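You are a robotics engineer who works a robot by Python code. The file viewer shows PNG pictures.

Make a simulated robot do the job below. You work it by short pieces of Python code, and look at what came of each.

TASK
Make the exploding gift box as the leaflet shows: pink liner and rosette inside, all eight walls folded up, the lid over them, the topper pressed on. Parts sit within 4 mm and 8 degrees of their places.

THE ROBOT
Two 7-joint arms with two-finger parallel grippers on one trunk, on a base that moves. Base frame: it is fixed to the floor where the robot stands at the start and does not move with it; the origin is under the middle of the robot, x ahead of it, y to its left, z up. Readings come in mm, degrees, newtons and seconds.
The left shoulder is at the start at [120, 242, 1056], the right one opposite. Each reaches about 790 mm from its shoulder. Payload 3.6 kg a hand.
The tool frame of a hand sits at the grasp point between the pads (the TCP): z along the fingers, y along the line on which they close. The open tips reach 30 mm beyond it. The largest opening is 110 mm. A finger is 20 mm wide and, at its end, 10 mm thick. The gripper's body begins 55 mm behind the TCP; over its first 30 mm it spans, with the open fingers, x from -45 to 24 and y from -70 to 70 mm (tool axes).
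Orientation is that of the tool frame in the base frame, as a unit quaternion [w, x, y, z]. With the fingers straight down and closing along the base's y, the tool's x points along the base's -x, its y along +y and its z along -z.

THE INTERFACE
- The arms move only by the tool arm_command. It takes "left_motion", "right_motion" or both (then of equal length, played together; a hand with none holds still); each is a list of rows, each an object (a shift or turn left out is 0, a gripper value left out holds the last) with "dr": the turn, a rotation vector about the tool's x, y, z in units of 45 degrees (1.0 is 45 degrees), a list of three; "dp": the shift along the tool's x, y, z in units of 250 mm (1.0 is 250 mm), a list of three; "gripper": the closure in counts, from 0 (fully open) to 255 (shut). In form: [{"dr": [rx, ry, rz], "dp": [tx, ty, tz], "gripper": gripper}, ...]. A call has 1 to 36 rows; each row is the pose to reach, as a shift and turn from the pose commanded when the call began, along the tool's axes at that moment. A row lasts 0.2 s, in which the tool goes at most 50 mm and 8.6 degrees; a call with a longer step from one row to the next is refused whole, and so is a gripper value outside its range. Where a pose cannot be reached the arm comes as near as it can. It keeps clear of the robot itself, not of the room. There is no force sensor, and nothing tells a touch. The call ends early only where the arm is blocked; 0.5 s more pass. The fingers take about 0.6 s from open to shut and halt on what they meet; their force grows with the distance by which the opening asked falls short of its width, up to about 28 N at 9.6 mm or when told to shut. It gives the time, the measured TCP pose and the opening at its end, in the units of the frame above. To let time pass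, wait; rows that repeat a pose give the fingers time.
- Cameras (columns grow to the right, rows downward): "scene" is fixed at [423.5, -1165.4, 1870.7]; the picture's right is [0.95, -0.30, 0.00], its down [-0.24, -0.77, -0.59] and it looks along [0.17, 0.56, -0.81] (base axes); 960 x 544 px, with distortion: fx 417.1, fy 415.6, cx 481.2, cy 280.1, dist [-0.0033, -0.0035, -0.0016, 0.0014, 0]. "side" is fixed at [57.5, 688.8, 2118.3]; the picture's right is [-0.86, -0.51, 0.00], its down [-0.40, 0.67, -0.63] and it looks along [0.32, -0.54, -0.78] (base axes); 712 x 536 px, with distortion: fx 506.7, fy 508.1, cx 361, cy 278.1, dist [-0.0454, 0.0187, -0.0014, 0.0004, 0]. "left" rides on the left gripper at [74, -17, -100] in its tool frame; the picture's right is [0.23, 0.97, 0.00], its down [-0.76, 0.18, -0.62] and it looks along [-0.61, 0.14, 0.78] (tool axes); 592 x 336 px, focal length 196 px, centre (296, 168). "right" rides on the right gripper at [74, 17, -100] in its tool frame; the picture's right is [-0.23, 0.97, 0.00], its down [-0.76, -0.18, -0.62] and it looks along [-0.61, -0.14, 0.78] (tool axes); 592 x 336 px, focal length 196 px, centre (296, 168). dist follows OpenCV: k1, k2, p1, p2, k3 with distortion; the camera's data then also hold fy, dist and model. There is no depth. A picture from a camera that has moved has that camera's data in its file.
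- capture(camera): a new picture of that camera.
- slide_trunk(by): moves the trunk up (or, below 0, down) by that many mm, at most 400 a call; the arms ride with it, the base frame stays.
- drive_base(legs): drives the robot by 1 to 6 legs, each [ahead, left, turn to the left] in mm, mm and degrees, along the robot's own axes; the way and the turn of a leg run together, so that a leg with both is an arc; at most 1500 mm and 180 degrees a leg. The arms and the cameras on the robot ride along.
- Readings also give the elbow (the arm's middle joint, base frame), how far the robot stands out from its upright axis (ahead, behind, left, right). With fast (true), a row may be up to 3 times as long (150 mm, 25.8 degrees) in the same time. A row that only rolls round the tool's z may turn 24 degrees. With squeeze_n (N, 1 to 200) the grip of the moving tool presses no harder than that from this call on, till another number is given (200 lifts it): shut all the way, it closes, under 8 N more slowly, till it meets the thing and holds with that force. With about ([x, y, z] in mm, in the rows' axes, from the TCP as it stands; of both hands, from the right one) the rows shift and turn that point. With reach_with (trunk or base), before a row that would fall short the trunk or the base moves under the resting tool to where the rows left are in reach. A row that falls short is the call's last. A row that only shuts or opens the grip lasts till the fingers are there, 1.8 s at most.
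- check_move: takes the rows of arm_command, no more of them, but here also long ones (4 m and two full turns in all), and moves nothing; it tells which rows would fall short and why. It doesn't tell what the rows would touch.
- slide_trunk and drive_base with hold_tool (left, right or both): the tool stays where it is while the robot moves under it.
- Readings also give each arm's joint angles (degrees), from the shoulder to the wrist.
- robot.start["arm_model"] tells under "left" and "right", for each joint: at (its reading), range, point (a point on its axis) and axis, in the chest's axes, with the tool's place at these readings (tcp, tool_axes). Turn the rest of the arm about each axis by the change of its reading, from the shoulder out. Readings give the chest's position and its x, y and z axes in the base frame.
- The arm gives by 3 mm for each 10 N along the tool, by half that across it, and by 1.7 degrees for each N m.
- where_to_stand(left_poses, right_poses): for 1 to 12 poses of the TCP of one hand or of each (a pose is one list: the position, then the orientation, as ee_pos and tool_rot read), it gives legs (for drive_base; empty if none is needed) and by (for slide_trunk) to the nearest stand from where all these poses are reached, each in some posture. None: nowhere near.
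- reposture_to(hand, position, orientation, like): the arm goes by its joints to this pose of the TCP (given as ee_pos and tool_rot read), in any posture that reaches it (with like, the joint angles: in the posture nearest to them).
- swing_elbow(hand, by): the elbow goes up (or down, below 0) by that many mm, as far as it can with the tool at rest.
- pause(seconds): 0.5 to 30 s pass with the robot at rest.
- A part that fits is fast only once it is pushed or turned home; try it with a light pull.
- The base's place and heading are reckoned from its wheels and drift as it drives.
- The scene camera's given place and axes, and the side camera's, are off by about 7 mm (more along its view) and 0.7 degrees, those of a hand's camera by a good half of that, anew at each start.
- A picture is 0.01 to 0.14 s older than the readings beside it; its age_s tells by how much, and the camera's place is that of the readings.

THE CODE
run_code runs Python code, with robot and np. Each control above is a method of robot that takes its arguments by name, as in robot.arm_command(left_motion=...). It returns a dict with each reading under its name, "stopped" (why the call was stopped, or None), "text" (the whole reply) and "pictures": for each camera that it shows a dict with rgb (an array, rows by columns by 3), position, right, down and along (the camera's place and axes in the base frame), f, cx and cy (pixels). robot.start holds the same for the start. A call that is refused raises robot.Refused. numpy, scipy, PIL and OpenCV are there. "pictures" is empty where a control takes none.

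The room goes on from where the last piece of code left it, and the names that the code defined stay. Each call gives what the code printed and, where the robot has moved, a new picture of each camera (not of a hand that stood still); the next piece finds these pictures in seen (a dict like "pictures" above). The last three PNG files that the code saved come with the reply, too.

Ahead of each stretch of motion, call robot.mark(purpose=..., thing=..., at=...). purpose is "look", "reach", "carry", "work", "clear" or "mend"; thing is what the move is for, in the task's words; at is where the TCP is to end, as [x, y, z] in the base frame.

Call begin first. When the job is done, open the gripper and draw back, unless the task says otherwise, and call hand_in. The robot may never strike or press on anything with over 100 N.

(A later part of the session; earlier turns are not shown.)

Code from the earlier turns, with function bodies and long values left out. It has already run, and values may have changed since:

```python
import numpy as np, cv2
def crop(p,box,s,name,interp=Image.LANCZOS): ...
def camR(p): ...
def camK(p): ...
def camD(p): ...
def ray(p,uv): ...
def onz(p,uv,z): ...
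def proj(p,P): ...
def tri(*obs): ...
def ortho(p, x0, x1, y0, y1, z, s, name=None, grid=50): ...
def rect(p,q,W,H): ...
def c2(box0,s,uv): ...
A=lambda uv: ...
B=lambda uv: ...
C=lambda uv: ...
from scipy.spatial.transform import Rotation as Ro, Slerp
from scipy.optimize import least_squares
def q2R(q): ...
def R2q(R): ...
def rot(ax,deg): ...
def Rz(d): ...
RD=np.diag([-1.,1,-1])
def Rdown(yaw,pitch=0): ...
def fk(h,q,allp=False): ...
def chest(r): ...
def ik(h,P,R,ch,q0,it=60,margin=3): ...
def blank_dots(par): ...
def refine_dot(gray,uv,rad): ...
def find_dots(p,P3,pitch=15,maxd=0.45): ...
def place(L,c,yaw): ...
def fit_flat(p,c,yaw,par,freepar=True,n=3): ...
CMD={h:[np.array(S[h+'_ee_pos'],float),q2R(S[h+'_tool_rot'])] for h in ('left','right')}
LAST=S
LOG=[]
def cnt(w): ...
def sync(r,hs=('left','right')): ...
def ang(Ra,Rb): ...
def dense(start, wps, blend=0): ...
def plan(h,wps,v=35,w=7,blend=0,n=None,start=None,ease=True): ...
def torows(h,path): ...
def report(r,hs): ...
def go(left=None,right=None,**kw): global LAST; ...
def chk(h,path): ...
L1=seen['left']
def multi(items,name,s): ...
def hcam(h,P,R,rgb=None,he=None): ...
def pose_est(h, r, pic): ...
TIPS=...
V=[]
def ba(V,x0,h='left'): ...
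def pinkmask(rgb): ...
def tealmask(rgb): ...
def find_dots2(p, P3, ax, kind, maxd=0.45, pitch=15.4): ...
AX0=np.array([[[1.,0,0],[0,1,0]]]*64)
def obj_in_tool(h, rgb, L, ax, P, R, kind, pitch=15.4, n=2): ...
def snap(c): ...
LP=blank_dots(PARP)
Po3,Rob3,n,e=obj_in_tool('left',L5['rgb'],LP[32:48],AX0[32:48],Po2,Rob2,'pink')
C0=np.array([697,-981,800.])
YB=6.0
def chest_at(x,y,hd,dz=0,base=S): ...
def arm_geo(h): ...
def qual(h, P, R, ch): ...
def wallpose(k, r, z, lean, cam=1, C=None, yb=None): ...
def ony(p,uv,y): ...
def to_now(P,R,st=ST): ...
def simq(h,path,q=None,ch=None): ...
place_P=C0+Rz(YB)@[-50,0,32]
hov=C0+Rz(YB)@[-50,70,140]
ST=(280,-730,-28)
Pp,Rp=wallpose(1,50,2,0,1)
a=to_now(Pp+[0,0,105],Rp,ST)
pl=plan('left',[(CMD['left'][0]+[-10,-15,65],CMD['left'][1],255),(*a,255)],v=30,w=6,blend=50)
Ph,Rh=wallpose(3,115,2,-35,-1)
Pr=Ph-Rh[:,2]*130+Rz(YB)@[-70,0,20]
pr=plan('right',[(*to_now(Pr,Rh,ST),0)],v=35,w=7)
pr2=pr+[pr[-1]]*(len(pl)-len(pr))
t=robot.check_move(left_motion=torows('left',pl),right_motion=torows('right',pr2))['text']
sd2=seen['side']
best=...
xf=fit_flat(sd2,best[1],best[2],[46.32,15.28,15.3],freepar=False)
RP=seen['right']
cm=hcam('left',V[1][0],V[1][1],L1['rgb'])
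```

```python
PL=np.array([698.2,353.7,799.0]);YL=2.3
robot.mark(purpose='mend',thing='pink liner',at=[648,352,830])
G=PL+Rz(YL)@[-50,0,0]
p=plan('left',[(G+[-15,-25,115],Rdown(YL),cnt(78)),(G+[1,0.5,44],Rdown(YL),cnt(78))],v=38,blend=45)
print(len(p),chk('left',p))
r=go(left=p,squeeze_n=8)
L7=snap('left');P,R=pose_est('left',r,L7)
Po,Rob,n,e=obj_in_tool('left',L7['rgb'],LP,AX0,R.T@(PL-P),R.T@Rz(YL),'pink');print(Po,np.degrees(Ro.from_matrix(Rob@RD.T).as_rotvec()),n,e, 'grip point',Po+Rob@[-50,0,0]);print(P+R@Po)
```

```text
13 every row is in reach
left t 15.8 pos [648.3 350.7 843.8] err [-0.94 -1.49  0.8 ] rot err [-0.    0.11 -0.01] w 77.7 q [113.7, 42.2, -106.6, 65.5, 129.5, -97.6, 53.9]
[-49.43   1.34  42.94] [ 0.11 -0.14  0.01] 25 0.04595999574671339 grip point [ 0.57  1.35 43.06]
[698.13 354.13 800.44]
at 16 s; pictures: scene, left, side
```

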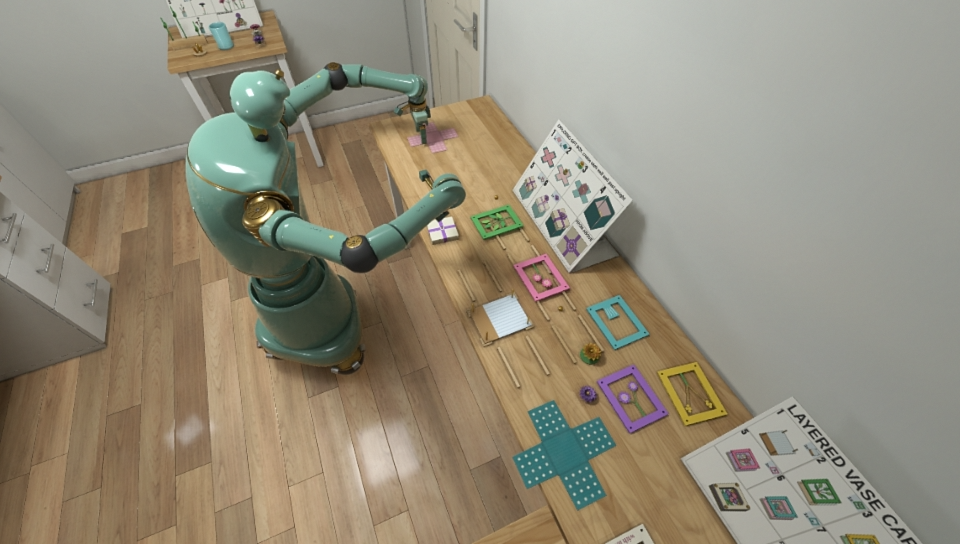

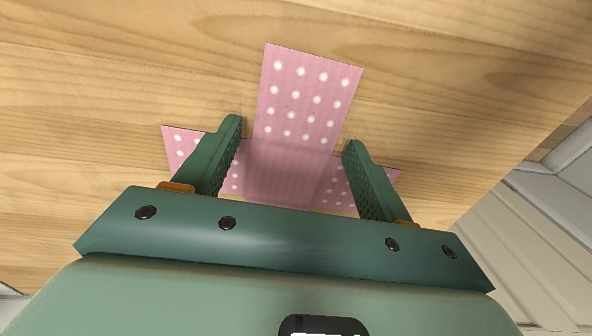

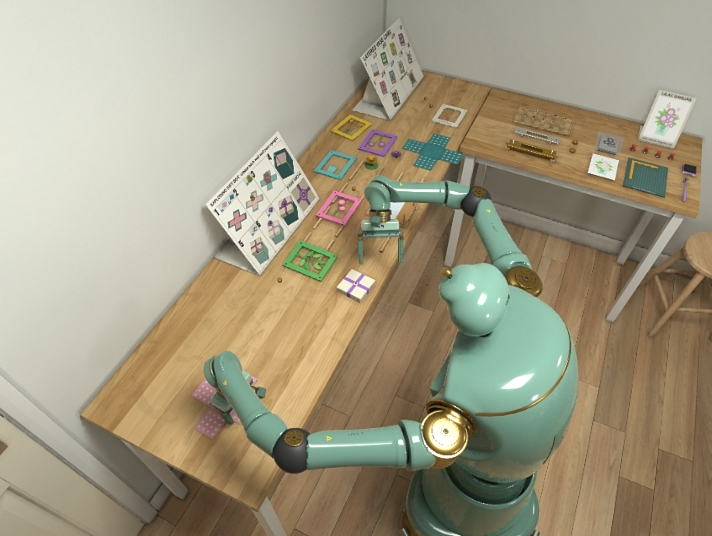

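```python
P,R=CMD['left'];P1=P+R@[0.5,0.8,12.9]
r=go(left=plan('left',[(P1,R,cnt(71))],n=3)+[(P1,R,cnt(71)),(P1,R,cnt(61)),(P1,R,cnt(61))],squeeze_n=8)
L8=snap('left');Po,Rob,n,e=obj_in_tool('left',L8['rgb'],LP,AX0,Po-[0,0,12],Rob,'pink');print(Po,np.degrees(Ro.from_matrix(Rob@RD.T).as_rotvec()),n,e)
if r['left_width']>63.5:
    P2=np.array([462.0,301,P1[2]+2.2])
    r=go(left=plan('left',[(P1+[-12,-3,2.0],R,None),(P2,Rdown(6),None)],v=22))
    L8=snap('left');Po,Rob,n,e=obj_in_tool('left',L8['rgb'],LP,AX0,Po,Rob,'pink');print(Po,np.degrees(Ro.from_matrix(Rob@RD.T).as_rotvec()),n,e)
crop(L8,(130,30,440,220),4.5,'a.png')
```

```text
left t 17.6 pos [646.9 351.7 830. ] err [-1.81 -1.27 -0.1 ] rot err [-0.    0.23 -0.01] w 66.2 q [112.3, 42.2, -106.5, 65.4, 128.3, -96.2, 53.2]
[-50.1    0.44  30.4 ] [ 0.18 -0.31  0.2 ] 22 0.03617222622579419
left t 20.0 pos [457.8 300.3 830.9] err [-4.2 -0.7 -1.4] rot err [-0.13  0.22 -0.16] w 66.2 q [121.1, 65.6, -113.1, 122.0, 118.1, -93.8, 89.2]
[-50.17   0.44  31.09] [0.27 0.62 0.2 ] 23 0.05409061825909589
at 20 s; pictures: scene, left, side, a.png
```

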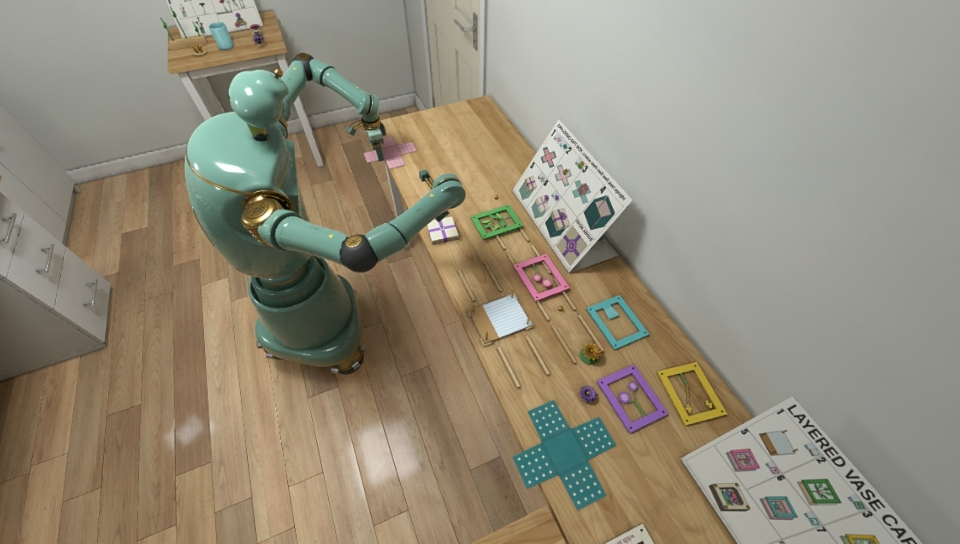

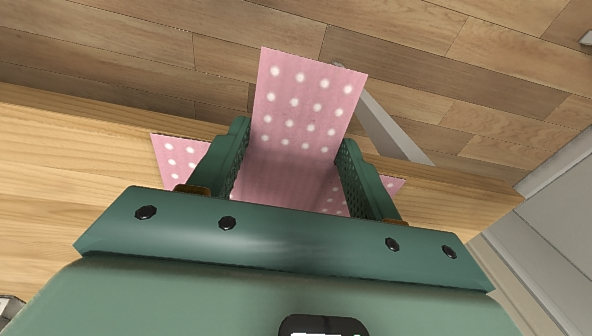

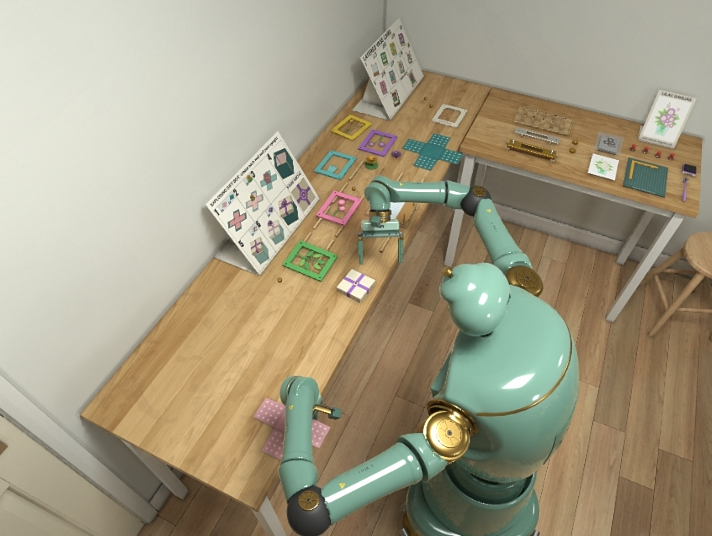

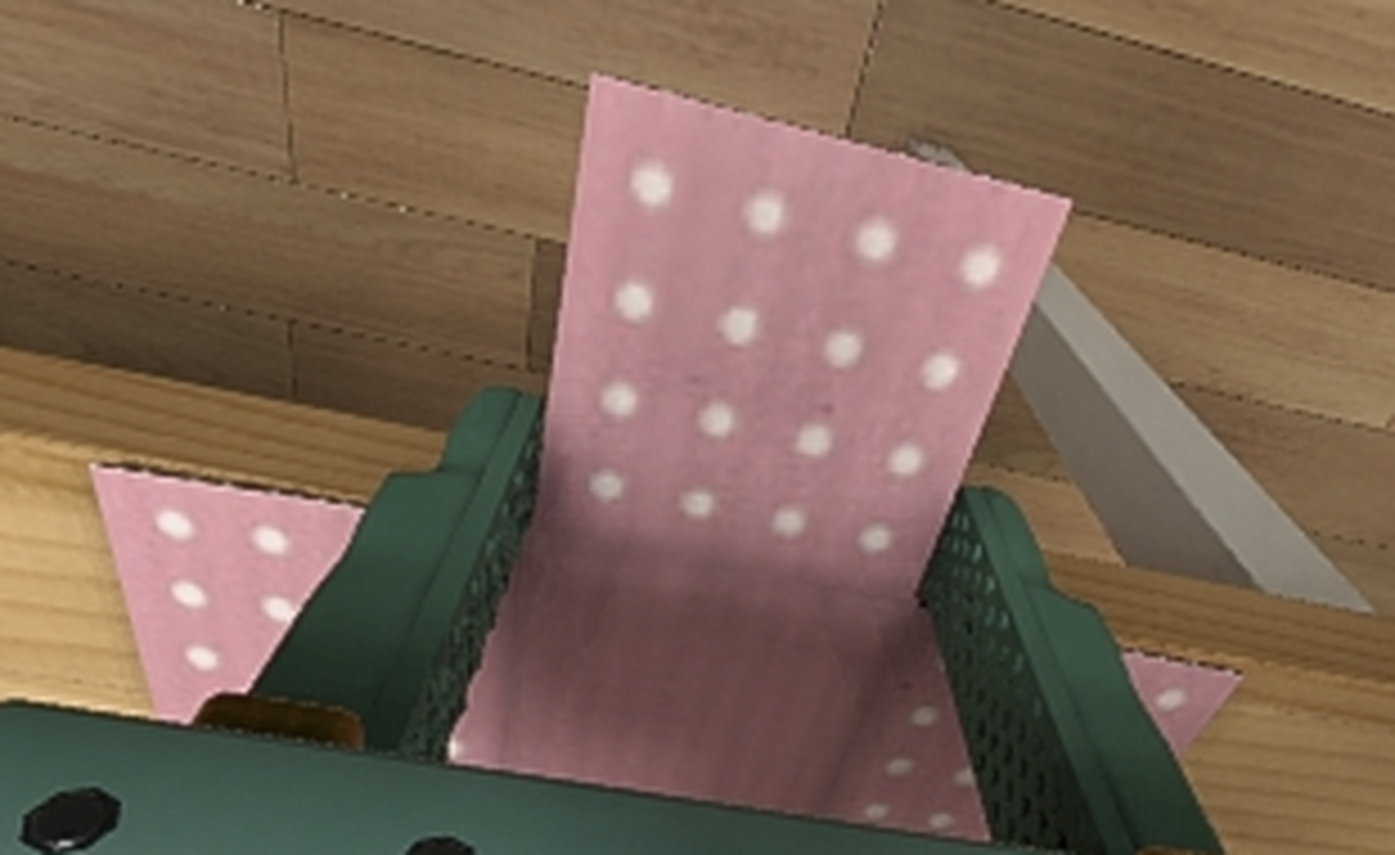

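```python
P,R=CMD['left'];P1=P+R@[-2.5,0,6.5]
r=go(left=[(P,R,cnt(73)),(P,R,cnt(73)),((P+P1)/2,R,cnt(73)),(P1,R,cnt(73)),(P1,R,cnt(73)),(P1,R,cnt(56)),(P1,R,cnt(56))],squeeze_n=22)
L8=snap('left');Po,Rob,n,e=obj_in_tool('left',L8['rgb'],LP,AX0,Po+[2.5,0,-5.5],Rob,'pink');print(Po,np.degrees(Ro.from_matrix(Rob@RD.T).as_rotvec()),n,e)
def held():
    global Po,Rob
    L=snap('left');Po,Rob,n,e=obj_in_tool('left',L['rgb'],LP[32:48],AX0[32:48],Po,Rob,'pink');print('tilt',np.degrees(Ro.from_matrix(Rob@RD.T).as_rotvec()),'grip',Po+Rob@[-47.5,0,0],n);return L
held()
if r['left_width']>62:
    robot.mark(purpose='carry',thing='pink liner',at=[692,-931,832])
    r=go(left=plan('left',[(P1+[45,-25,45],R,None)],v=20,n=5))
    L8=held()
crop(L8,(130,30,440,220),4.5,'a.png')
```

```text
left t 22.2 pos [463.9 299.5 825.1] err [-0.59 -1.76 -0.7 ] rot err [-0.13  0.22 -0.16] w 66.3 q [119.8, 65.0, -113.1, 120.7, 117.1, -92.7, 88.3]
[-46.5    0.35  25.04] [-0.05 -0.34  0.32] 22 0.053582647185088206
tilt [-0.46  0.1   0.21] grip [ 1.02  0.65 25.45] 16
left t 23.6 pos [506.5 275.1 871.6] err [-2.99 -1.16  0.8 ] rot err [-0.11 -0.12 -0.04] w 66.3 q [124.1, 56.3, -110.2, 111.7, 126.5, -97.3, 88.7]
tilt [-0.51  0.01  0.18] grip [ 0.95  0.68 25.53] 16
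at 24 s; pictures: scene, left, side, a.png
```

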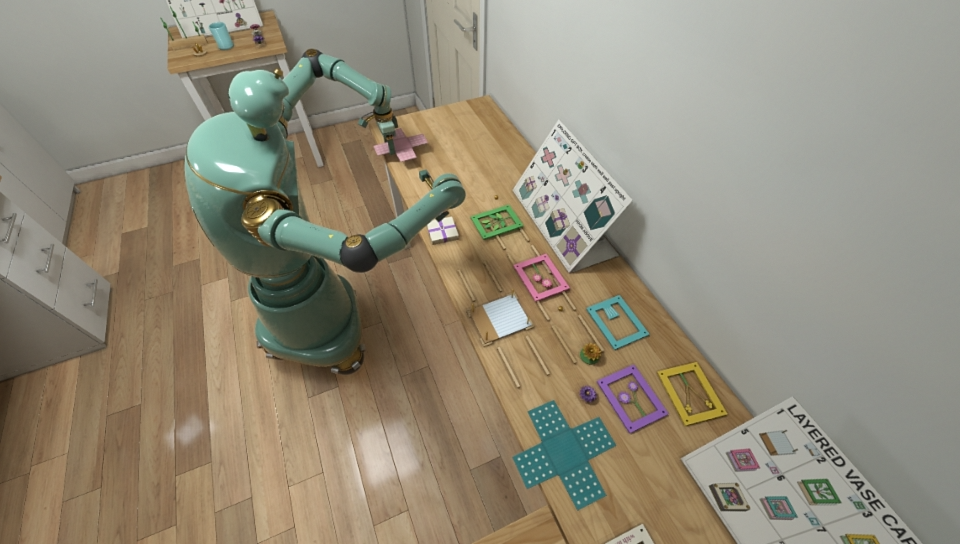

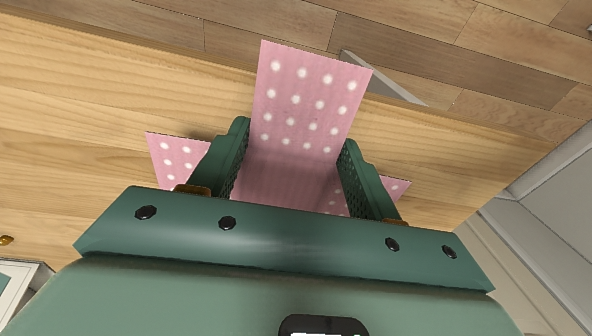

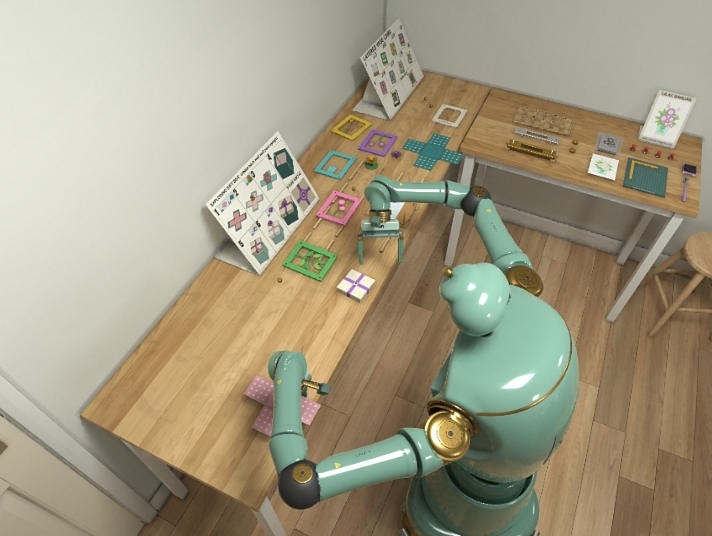

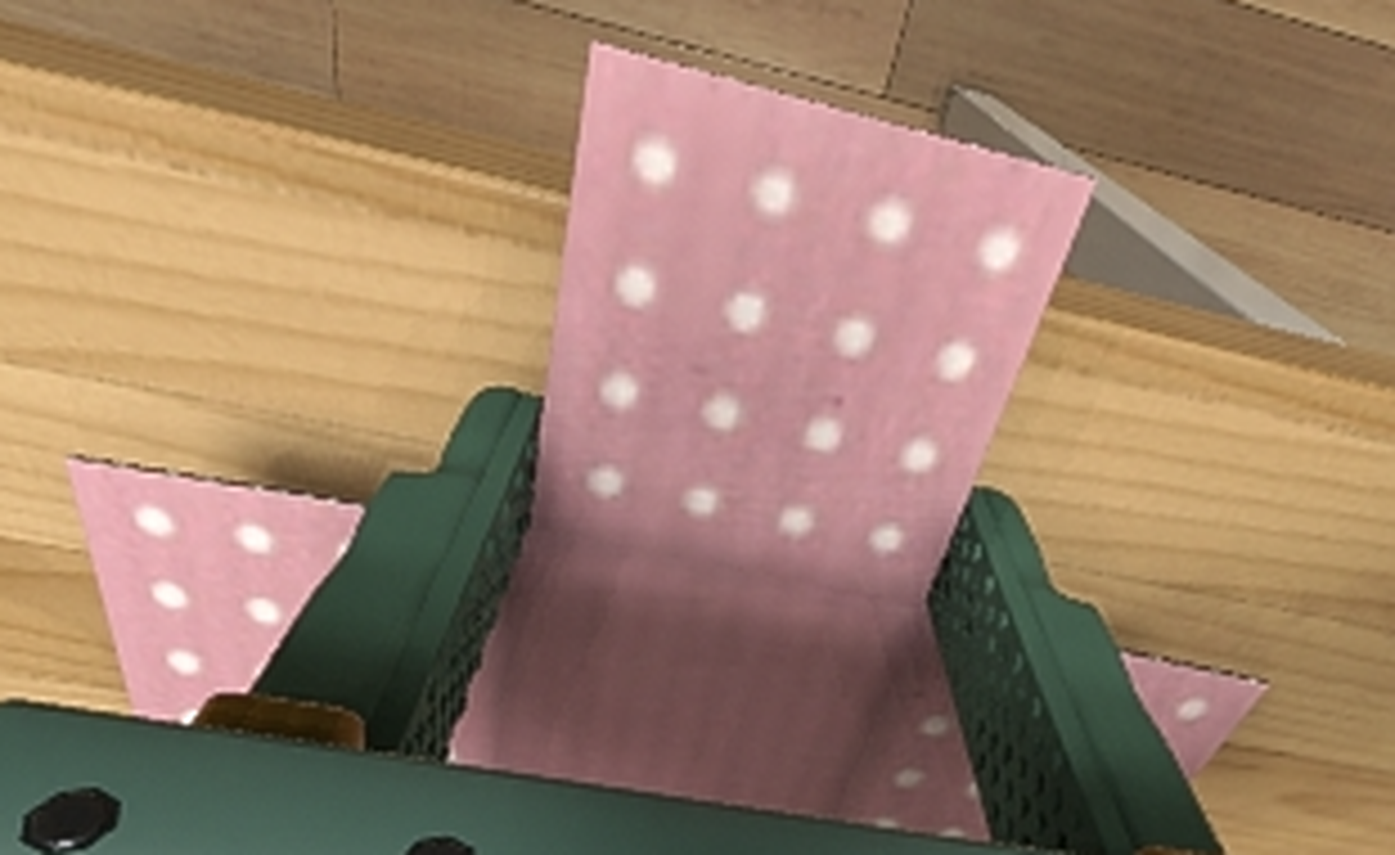

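```python
Pp,Rp=wallpose(1,47,2,0,1);a=to_now(Pp+[0,0,95],Rp,ST)
pl=plan('left',[(CMD['left'][0]+[-5,-70,40],Rdown(-8),None),(*a,None)],v=28,w=6,blend=40)
r=go(left=pl);L8=held()
```

```text
left t 26.6 pos [456.5  11.1 926.5] err [-3.24 -2.01 -0.5 ] rot err [-0.11 -0.2   0.15] w 66.3 q [122.5, 15.5, -96.4, 105.1, 135.7, -101.4, 63.6]
tilt [-0.78  0.51  0.07] grip [ 0.62  0.74 26.21] 16
at 27 s; pictures: scene, left, side
```

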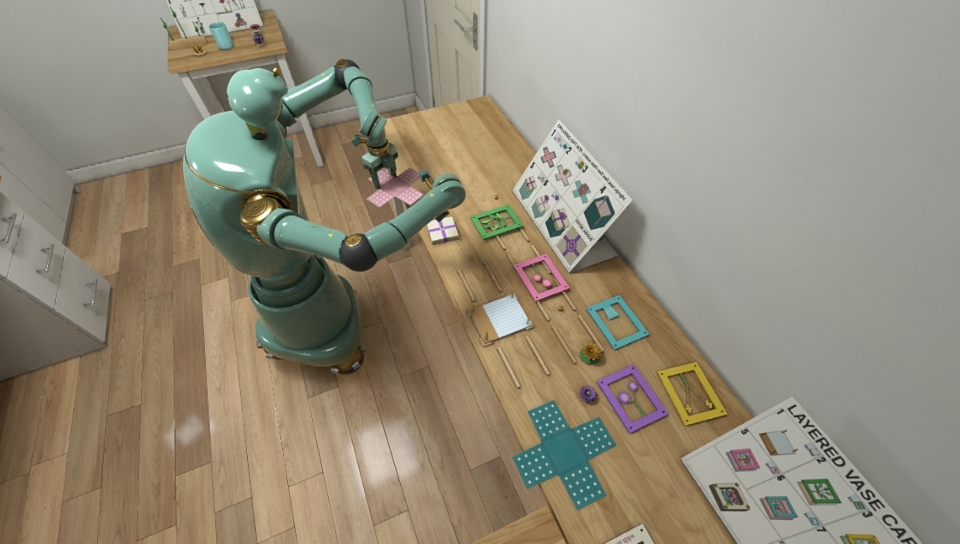

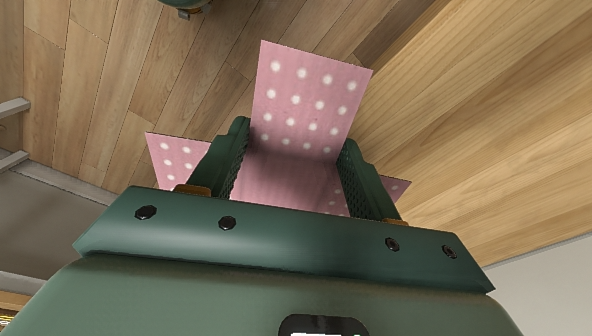

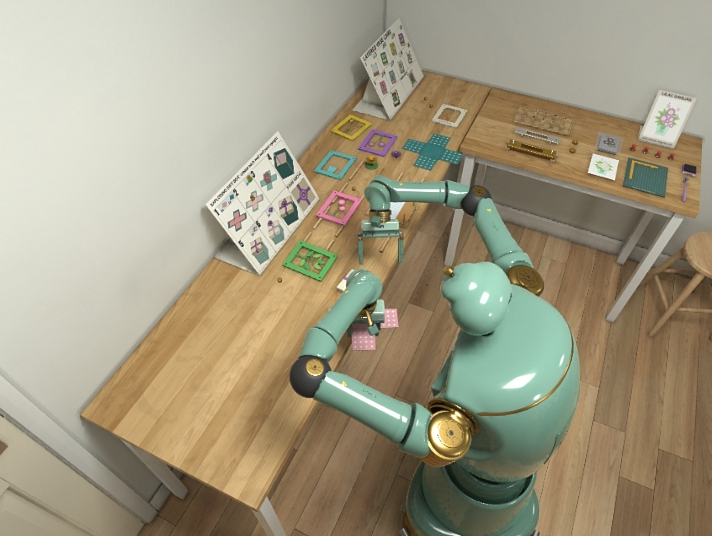

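```python
def leg_for(cur,tgt):
    th=tgt[2]-cur[2];d=Rz(-cur[2])@np.array([tgt[0]-cur[0],tgt[1]-cur[1],0.]);k=np.sinc(np.radians(th/2)/np.pi);v=Rz(-th/2)@d/k
    return [float(v[0]),float(v[1]),float(th)]
mid=(185,-230,-28)
legs=[leg_for(LAST['robot x, y, heading'],mid),leg_for(mid,ST)];print(legs)
r=robot.drive_base(legs=legs);LAST=r;LOG.append(r);print(r['text']);sync(r)
L8=held()
```

```text
[[237.22677675845088, -179.5638015323817, -27.9], [318.61580271454346, -396.8739979648039, 0.0]]
time: 36.2
left_ee_pos: [664.0, -942.5, 927.0]
left_tool_rot: [0.002, 0.68, 0.734, 0.0]
left_width: 66.3
left_joint angles: [122.5, 15.4, -96.4, 105.0, 135.8, -101.4, 63.6]
left_elbow: [769.5, -672.4, 1139.1]
right_ee_pos: [616.7, -1200.0, 953.8]
right_tool_rot: [-0.219, 0.648, 0.7, 0.204]
right_width: 109.8
right_joint angles: [116.6, 48.6, -96.2, 81.3, -86.1, 113.7, -127.5]
right_elbow: [336.6, -1295.2, 1095.9]
trunk travel left (down, up): [-175.0, 588.0]
robot x, y, heading: [262.2, -722.3, -29.8]
stands out: [655.0, 308.0, 350.0, 524.0]
chest position: [352.8, -774.5, 1061.4]
chest axes: [[0.8332, -0.476, -0.2815], [0.496, 0.8683, -0.0002], [0.2446, -0.1395, 0.9595]]
tilt [-0.24 -0.42  0.22] grip [ 0.59  0.69 25.63] 16
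at 36 s; pictures: scene, right, left, side
```

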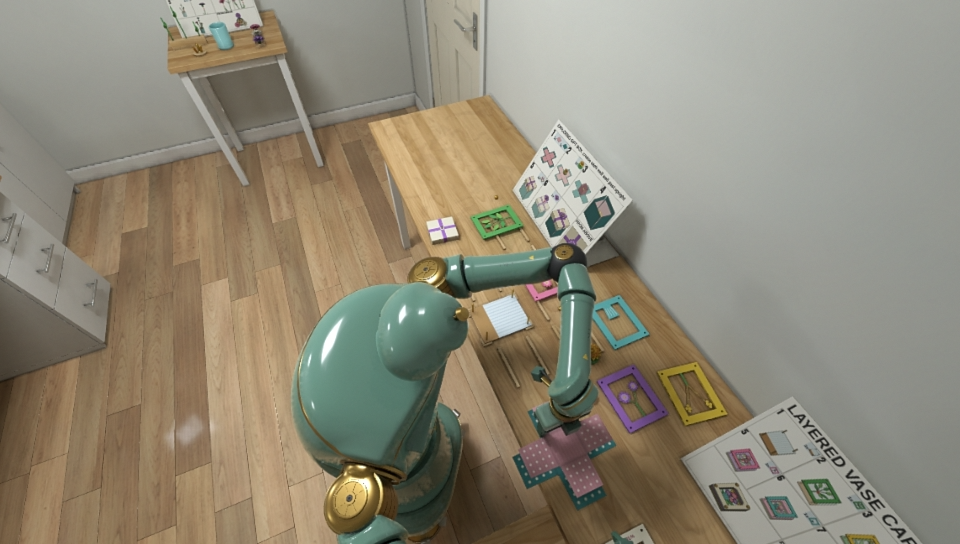

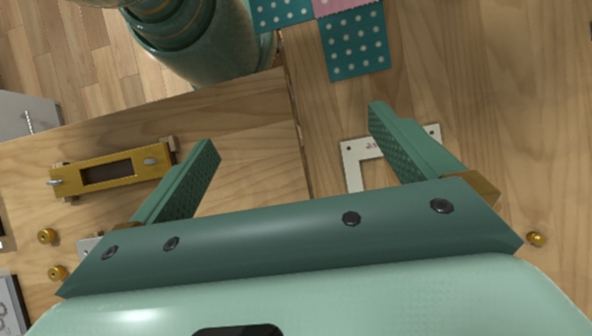

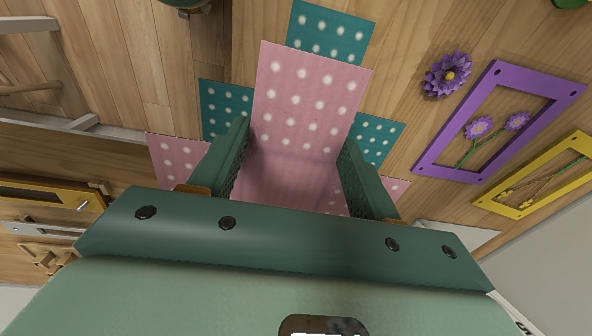

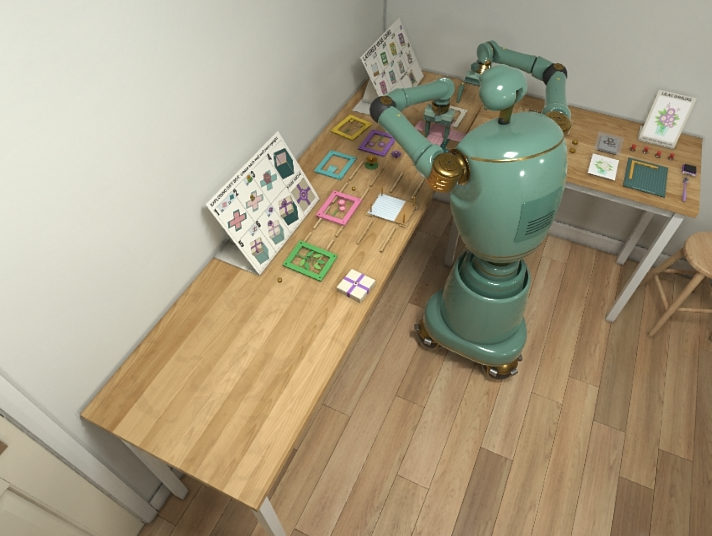

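```python
def find_dots2(p,P3,ax,kind,maxd=0.45,pitch=15.4,minc=10):
    rgb=p['rgb'];g=rgb[...,1 if kind=='pink' else 0].astype(np.float32);mk=(pinkmask if kind=='pink' else tealmask)(rgb).astype(np.float32);out={}
    uv=proj(p,P3);t=np.linspace(-.5,.5,25);X,Y=np.meshgrid(t,t);rr=np.hypot(X,Y);ring=(rr>.30)&(rr<.46);Ar=np.c_[np.ones(ring.sum()),X[ring],Y[ring]];Pi=np.linalg.pinv(Ar)
    for i,u0 in enumerate(uv):
        if (P3[i]-p['position'])@p['along']<20: continue
        a=(proj(p,P3[i]+ax[i][0]*2)[0]-u0)*pitch/2;b=(proj(p,P3[i]+ax[i][1]*2)[0]-u0)*pitch/2;u=u0.copy();ok=True
        if np.linalg.svd(np.c_[a,b])[1][1]<3.0: continue
        for it in range(7):
            mx=(u[0]+X*a[0]+Y*b[0]).astype(np.float32);my=(u[1]+X*a[1]+Y*b[1]).astype(np.float32)
            if mx.min()<0 or my.min()<0 or mx.max()>rgb.shape[1]-1 or my.max()>rgb.shape[0]-1: ok=False;break
            pa=cv2.remap(g,mx,my,cv2.INTER_LINEAR);bg=np.median(pa[ring])
            if it>=4:
                c=Pi@pa[ring];pl=c[0]+c[1]*X+c[2]*Y
                pa=pa*bg/np.maximum(pl,1) if kind=='pink' else pa-pl+bg
            top=pa[rr<.45].max()
            if top-bg<minc: ok=False;break
            w=np.clip(pa-bg-.25*(top-bg),0,.5*(top-bg))*(rr<(.45 if it<3 else .36))
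            if w.sum()<=0: ok=False;break
            u=u+a*(w*X).sum()/w.sum()+b*(w*Y).sum()/w.sum()
        if not ok: continue
        m=cv2.remap(mk,mx,my,cv2.INTER_LINEAR);r2=(rr>.3)&(rr<.42)
        if m[r2].mean()<.85 or pa[r2].min()<bg-0.7*(top-bg) : continue
        if np.linalg.norm(np.linalg.solve(np.c_[a,b],u-u0))<maxd: out[i]=u
    return out
PART=[55.25,18.6,18.55];LT=blank_dots(PART)
def search_flat(cm,L,c,yaw,kind,rng=24,st=3,yr=(-4,-2,0,2,4)):
    rgb=cm['rgb'];g=rgb[...,1 if kind=='pink' else 0].astype(np.float32);g=cv2.GaussianBlur(g,(0,0),1.5)-cv2.GaussianBlur(g,(0,0),5)
    mk=cv2.GaussianBlur((pinkmask if kind=='pink' else tealmask)(rgb).astype(np.float32),(0,0),4);g=g*(mk>.55);best=[]
    for y in yr:
        for dx in np.arange(-rng,rng+1,st):
            for dy in np.arange(-rng,rng+1,st):
                uv=proj(cm,place(L,np.array(c)+[dx,dy,0],yaw+y)).astype(np.float32);best.append((float(cv2.remap(g,uv[:,:1],uv[:,1:],cv2.INTER_LINEAR).sum()),dx,dy,y))
    b=max(best);return np.array(c)+[b[1],b[2],0],yaw+b[3]
def wcam(h,r=None,pic=None):
    r=r or LAST;pic=pic or snap(h);P,R=pose_est(h,r,pic);cm=hcam(h,P,R,pic['rgb']);cm['tcp']=P;cm['R']=R;return cm
def fit_flat2(cm,L,c,yaw,kind,pitch,sel=None):
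    x=np.r_[c,yaw];sel=np.arange(len(L)) if sel is None else np.array(sel);L=L[sel]
    for _ in range(2):
        D=find_dots2(cm,place(L,x[:3],x[3]),AX0[:len(L)],kind,pitch=pitch);idx=list(D);U=np.array([D[i] for i in idx])
        s=least_squares(lambda x:np.r_[(proj(cm,place(L[idx],x[:3],x[3]))-U).ravel(),0.02*(x[2]-c[2])],x,loss='cauchy',f_scale=.25);x=s.x
    return x,len(idx),round(float(np.median(abs(s.fun))),3)
CL=wcam('left',pic=seen['left']);CR=wcam('right',pic=seen['right'])
c,y=search_flat(CL,LT,[697,-981,799.5],6,'teal');print(c,y);xt=fit_flat2(CL,LT,c,y,'teal',18.6);print(xt)
c,y=search_flat(CR,LT,[697,-981,799.5],6,'teal');print(c,y);print(fit_flat2(CR,LT,c,y,'teal',18.6))
Pq,Rq,n,e=obj_in_tool('left',CL['rgb'],LP,AX0,Po,Rob,'pink');print(Pq,np.degrees(Ro.from_matrix(Rq@RD.T).as_rotvec()),n,e)
a=ortho(CL,520,950,-1130,-720,800,2.2,'a.png')
crop(CL,(410,35,490,115),10,'b.png')
multi([(CR,(195,130,230,175)),(CR,(355,90,395,145))],'c.png',18)
```

```text
[ 688.  -984.   799.5] 4
(array([ 687.58, -984.46,  799.06,    4.71]), 18, 0.055)
[ 682.  -972.   799.5] 6
(array([ 682.2 , -979.34,  810.75,    4.76]), 20, 0.044)
[-46.86   0.39  25.11] [-0.07 -0.31  0.27] 22 0.0698904038764141
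at 36 s; pictures: a.png, b.png, c.png
```

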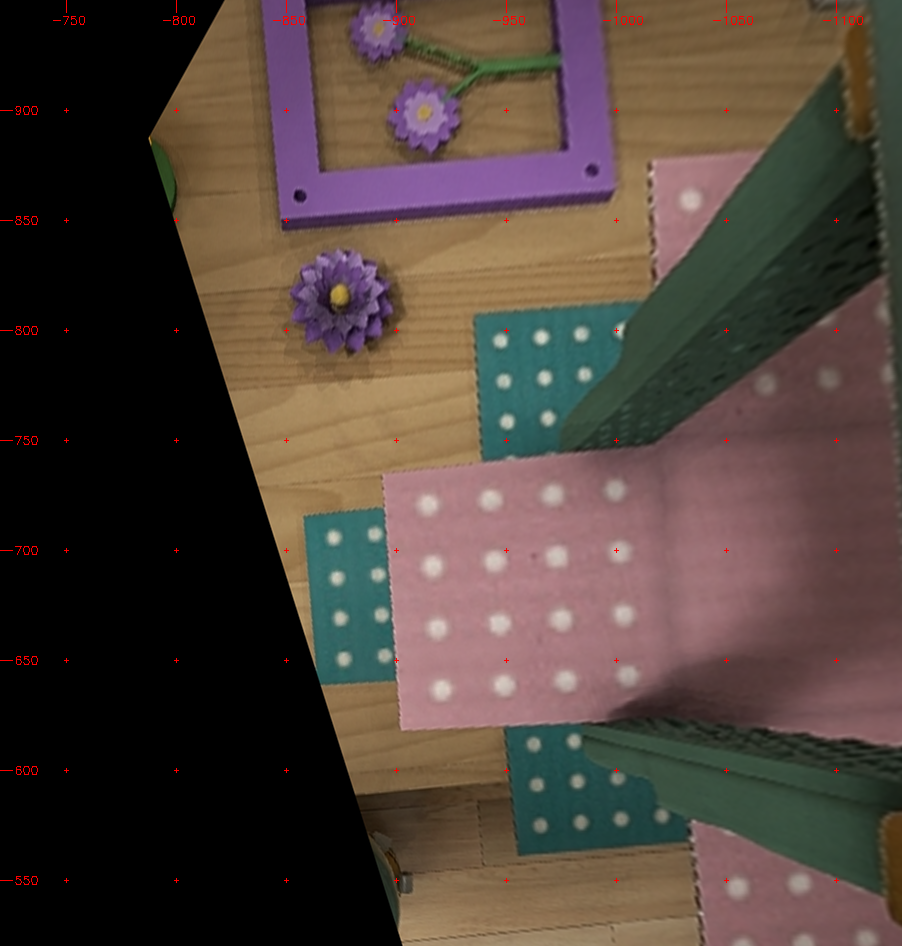

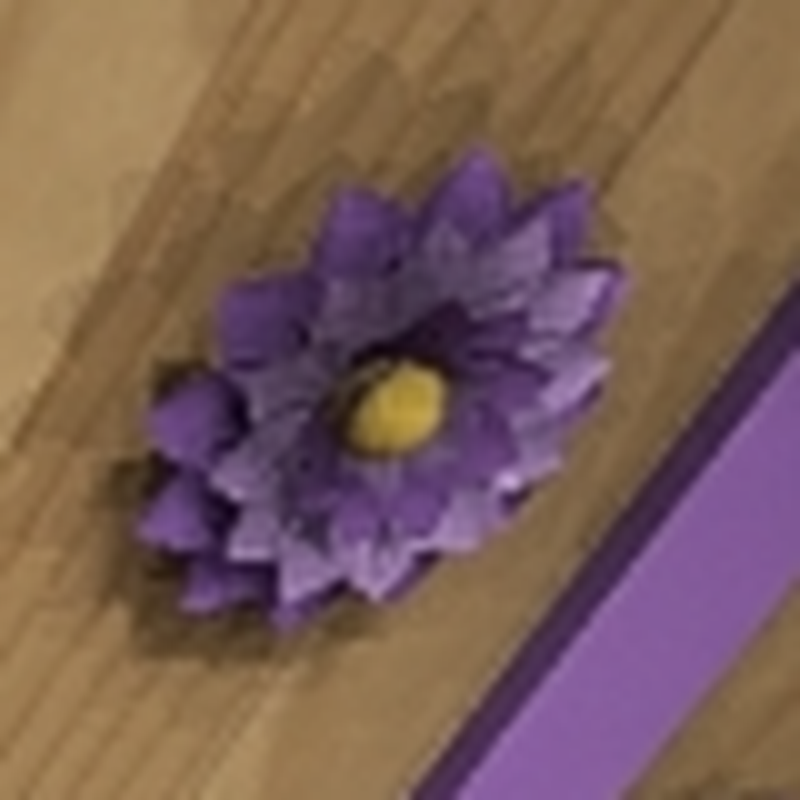

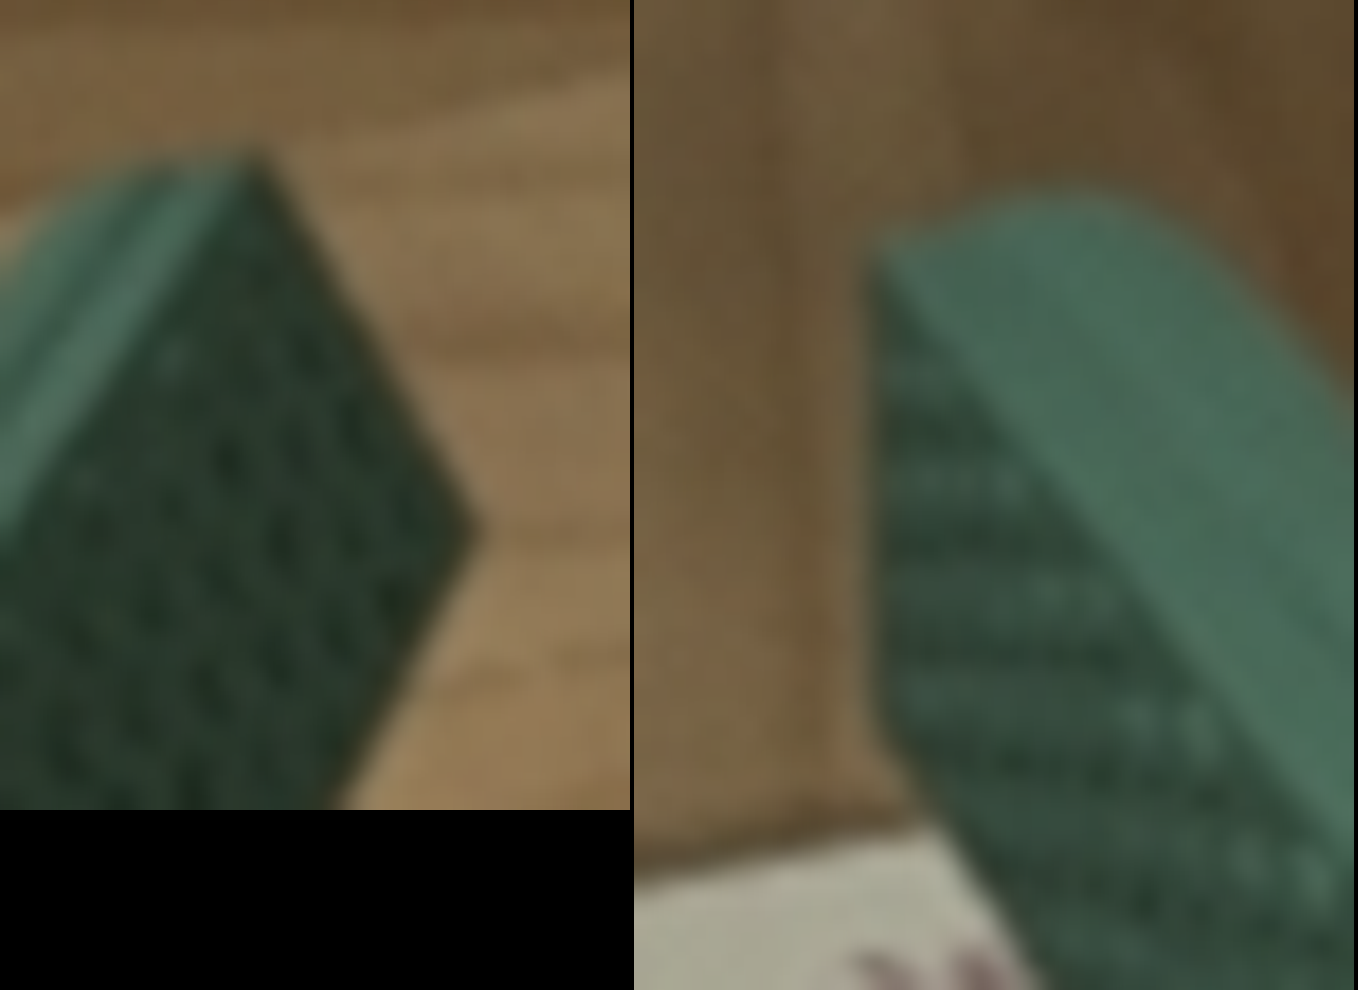

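```python
TIPS['right']=[((10,-54.9,30),(208.7,137.8)),((-10,-54.9,30),(221.6,158.7)),((10,54.9,30),(367.5,103.1)),((-10,54.9,30),(367.8,129.2))]
print(proj(hcam('right',np.zeros(3),np.eye(3)),[t[0] for t in TIPS['right']])-np.array([t[1] for t in TIPS['right']]))
C0=xt[0][:3].copy();YB=xt[0][3]
Rt=Rdown(YB-90+0.27);Pt=C0+[0,0,1.3]-Rt@Pq;print(Pt,CL['tcp'],CMD['left'][0])
CMD['left']=[CL['tcp'].copy(),CL['R'].copy()]
r=go(left=plan('left',[(np.r_[Pt[:2],880],Rt,None),(np.r_[Pt[:2],843],Rt,None)],v=22,blend=20))
CL=wcam('left');Pq,Rq,n,e=obj_in_tool('left',CL['rgb'],LP,AX0,Pq,Rq,'pink');print(Pq,np.degrees(Ro.from_matrix(Rq@RD.T).as_rotvec()),n,e)
print('liner',CL['tcp']+CL['R']@Pq,np.degrees(Ro.from_matrix(CL['R']@Rq).as_rotvec()))
print(fit_flat2(CL,LT,C0,YB,'teal',18.6))
crop(CL,(110,0,460,220),4,'a.png')
```

```text
[[14.57  4.4 ]
 [12.52  3.68]
 [ 2.15  7.87]
 [ 1.77  6.63]]
[ 683.12 -937.81  825.47] [ 664.47 -942.53  927.1 ] [ 664.  -942.5  927. ]
left t 38.3 pos [ 684.8 -934.8  844.1] err [1.68 3.01 1.1 ] rot err [-0.07 -0.25 -0.04] w 66.3 q [112.2, 17.4, -100.5, 105.3, 122.0, -96.1, 60.8]
[-46.89   0.39  25.11] [-0.08 -0.33  0.26] 22 0.06338996644025485
liner [ 688.46 -982.16  819.62] [ -0.03  -0.56 -85.29]
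(array([ 687.89, -983.84,  799.82,    4.77]), 4, 0.068)
at 38 s; pictures: scene, left, side, a.png
```

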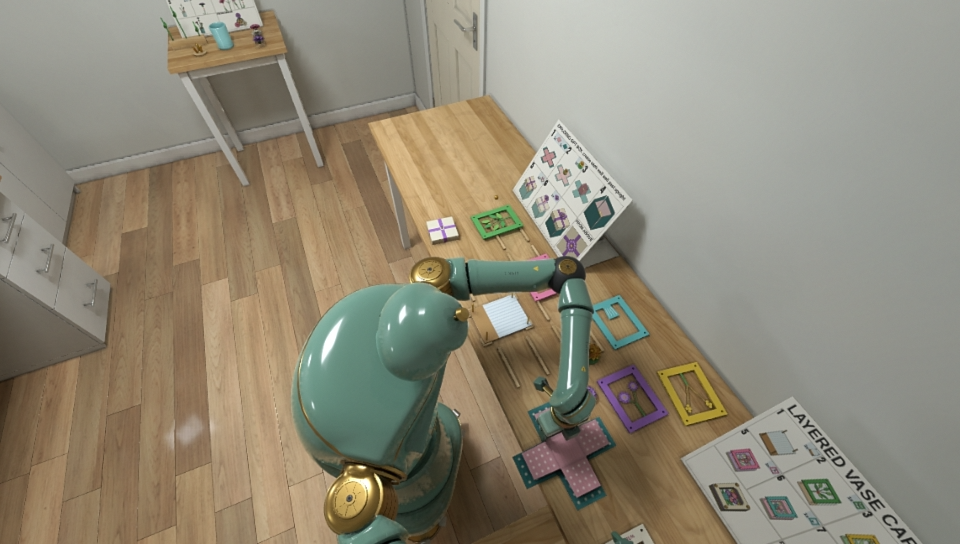

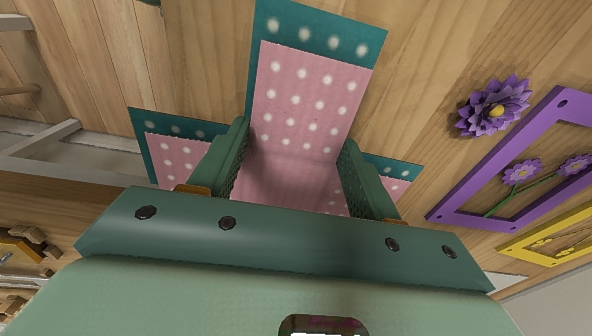

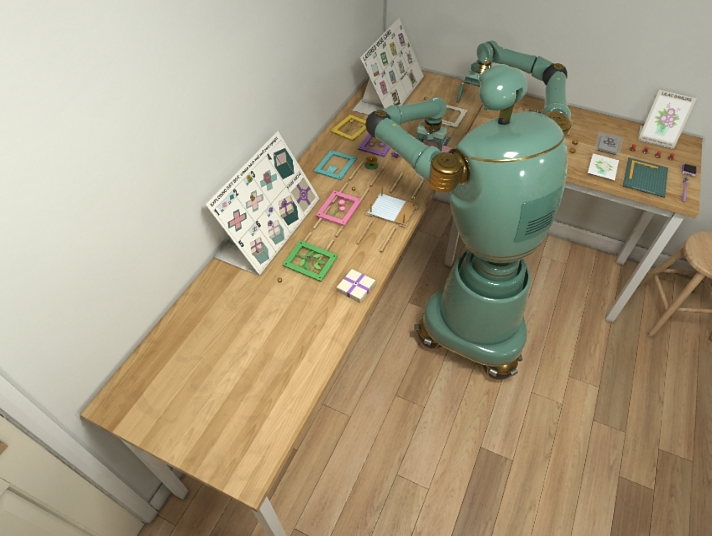

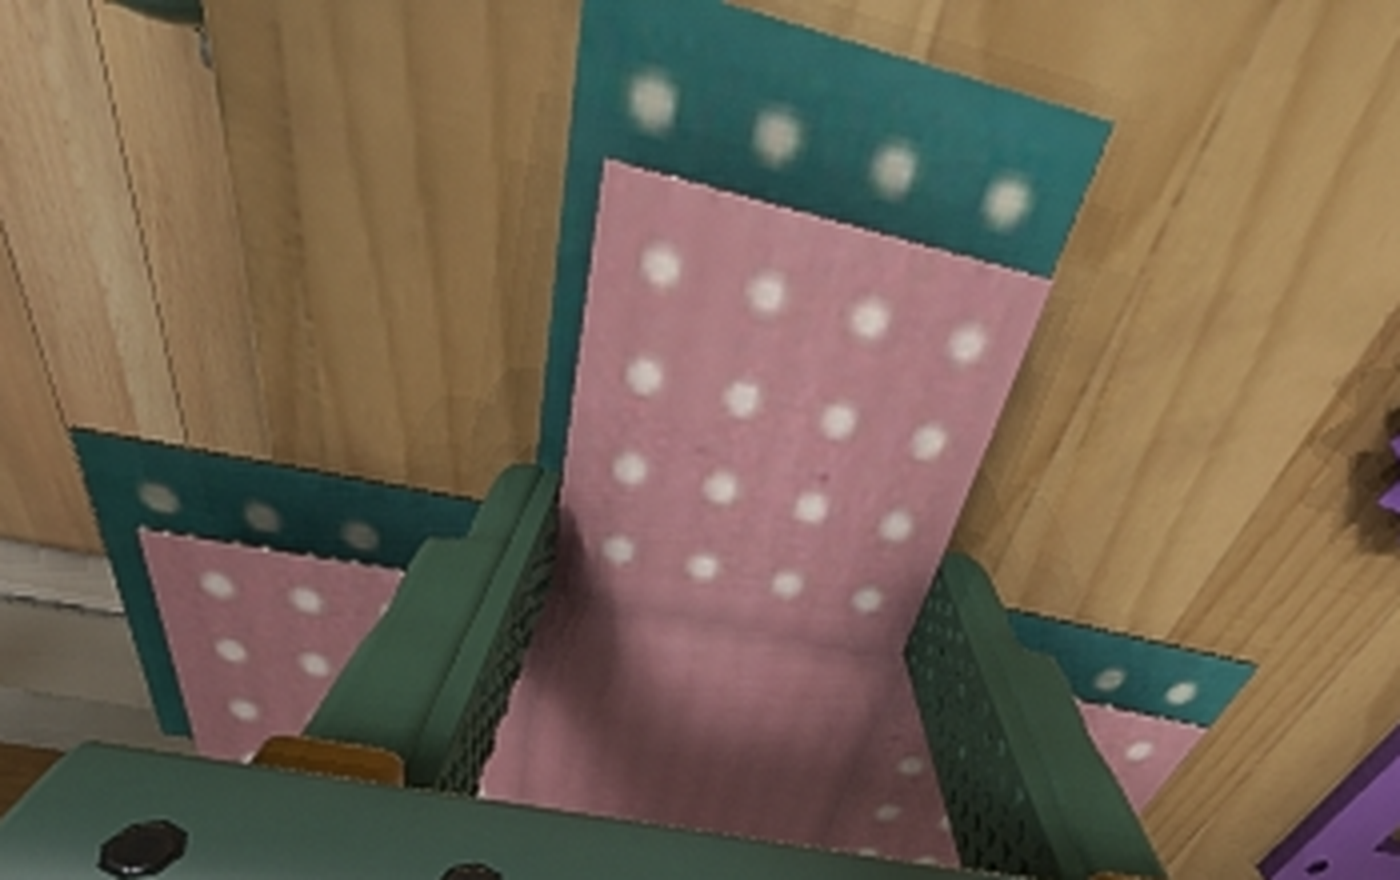

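```python
def loc(P,C=None,yb=None): return Rz(-(YB if yb is None else yb))@(np.array(P)-(C0 if C is None else C))
g=CL['rgb'][...,0].astype(float)
Dm={}
for uv in [(652,101),(776,135),(894,169),(1007,201),(158,496),(262,516),(359,535),(1110,679),(1182,691)]:
    u=np.array(c2((110,0),4,uv));rr_=refine_dot(g,u,4.5 if uv[1]<600 else 3);i=int(np.argmin(np.linalg.norm(proj(CL,place(LT,C0,YB))-u,axis=1)));Dm[i]=rr_[0] if rr_ else u
def fitD(cm,L,D,x):
    idx=list(D);U=np.array([D[i] for i in idx]);s=least_squares(lambda x:(proj(cm,place(L[idx],x[:3],x[3]))-U).ravel(),x,loss='cauchy',f_scale=.3);return s.x,np.abs(s.fun).max()
xt2,e=fitD(CL,LT,Dm,np.r_[C0,YB]);print(xt2,e)
for uv in [(1114,121),(70,426),(1259,663)]: print(loc(onz(CL,c2((110,0),4,uv),xt2[2]),xt2[:3],xt2[3]))
d=xt2[:3]-(CL['tcp']+CL['R']@Pq);print(d)
P,R=CMD['left'];P1=P+[d[0],d[1],-(CL['tcp'][2]-xt2[2]-32.1)+0.3]
r=go(left=plan('left',[(P1,R,None)],n=3))
CL=wcam('left');Pq,Rq,n,e=obj_in_tool('left',CL['rgb'],LP,AX0,Pq,Rq,'pink');print('liner',CL['tcp']+CL['R']@Pq,np.degrees(Ro.from_matrix(CL['R']@Rq).as_rotvec()),CL['tcp'])
print(fit_flat2(CL,LT,xt2[:3],xt2[3],'teal',18.6))
crop(CL,(110,0,460,220),4,'a.png')
```

```text
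[ 688.13 -983.74  799.54    4.81] 0.4058176153712765
[ 38.69 124.     0.  ]
[-123.47   39.51    0.  ]
[123.73  39.31   0.  ]
[ -0.32  -1.58 -20.08]
left t 39.4 pos [ 683.3 -938.5  831.9] err [0.5  0.9  1.64] rot err [-0.15 -0.17 -0.04] w 66.3 q [110.6, 16.9, -101.0, 104.5, 120.1, -95.3, 60.5]
liner [ 687.34 -985.42  807.19] [ -0.16  -0.56 -85.29] [ 682.82 -938.69  832.17]
(array([ 687.15, -984.97,  799.21,    4.71]), 3, 0.029)
at 39 s; pictures: scene, left, side, a.png
```

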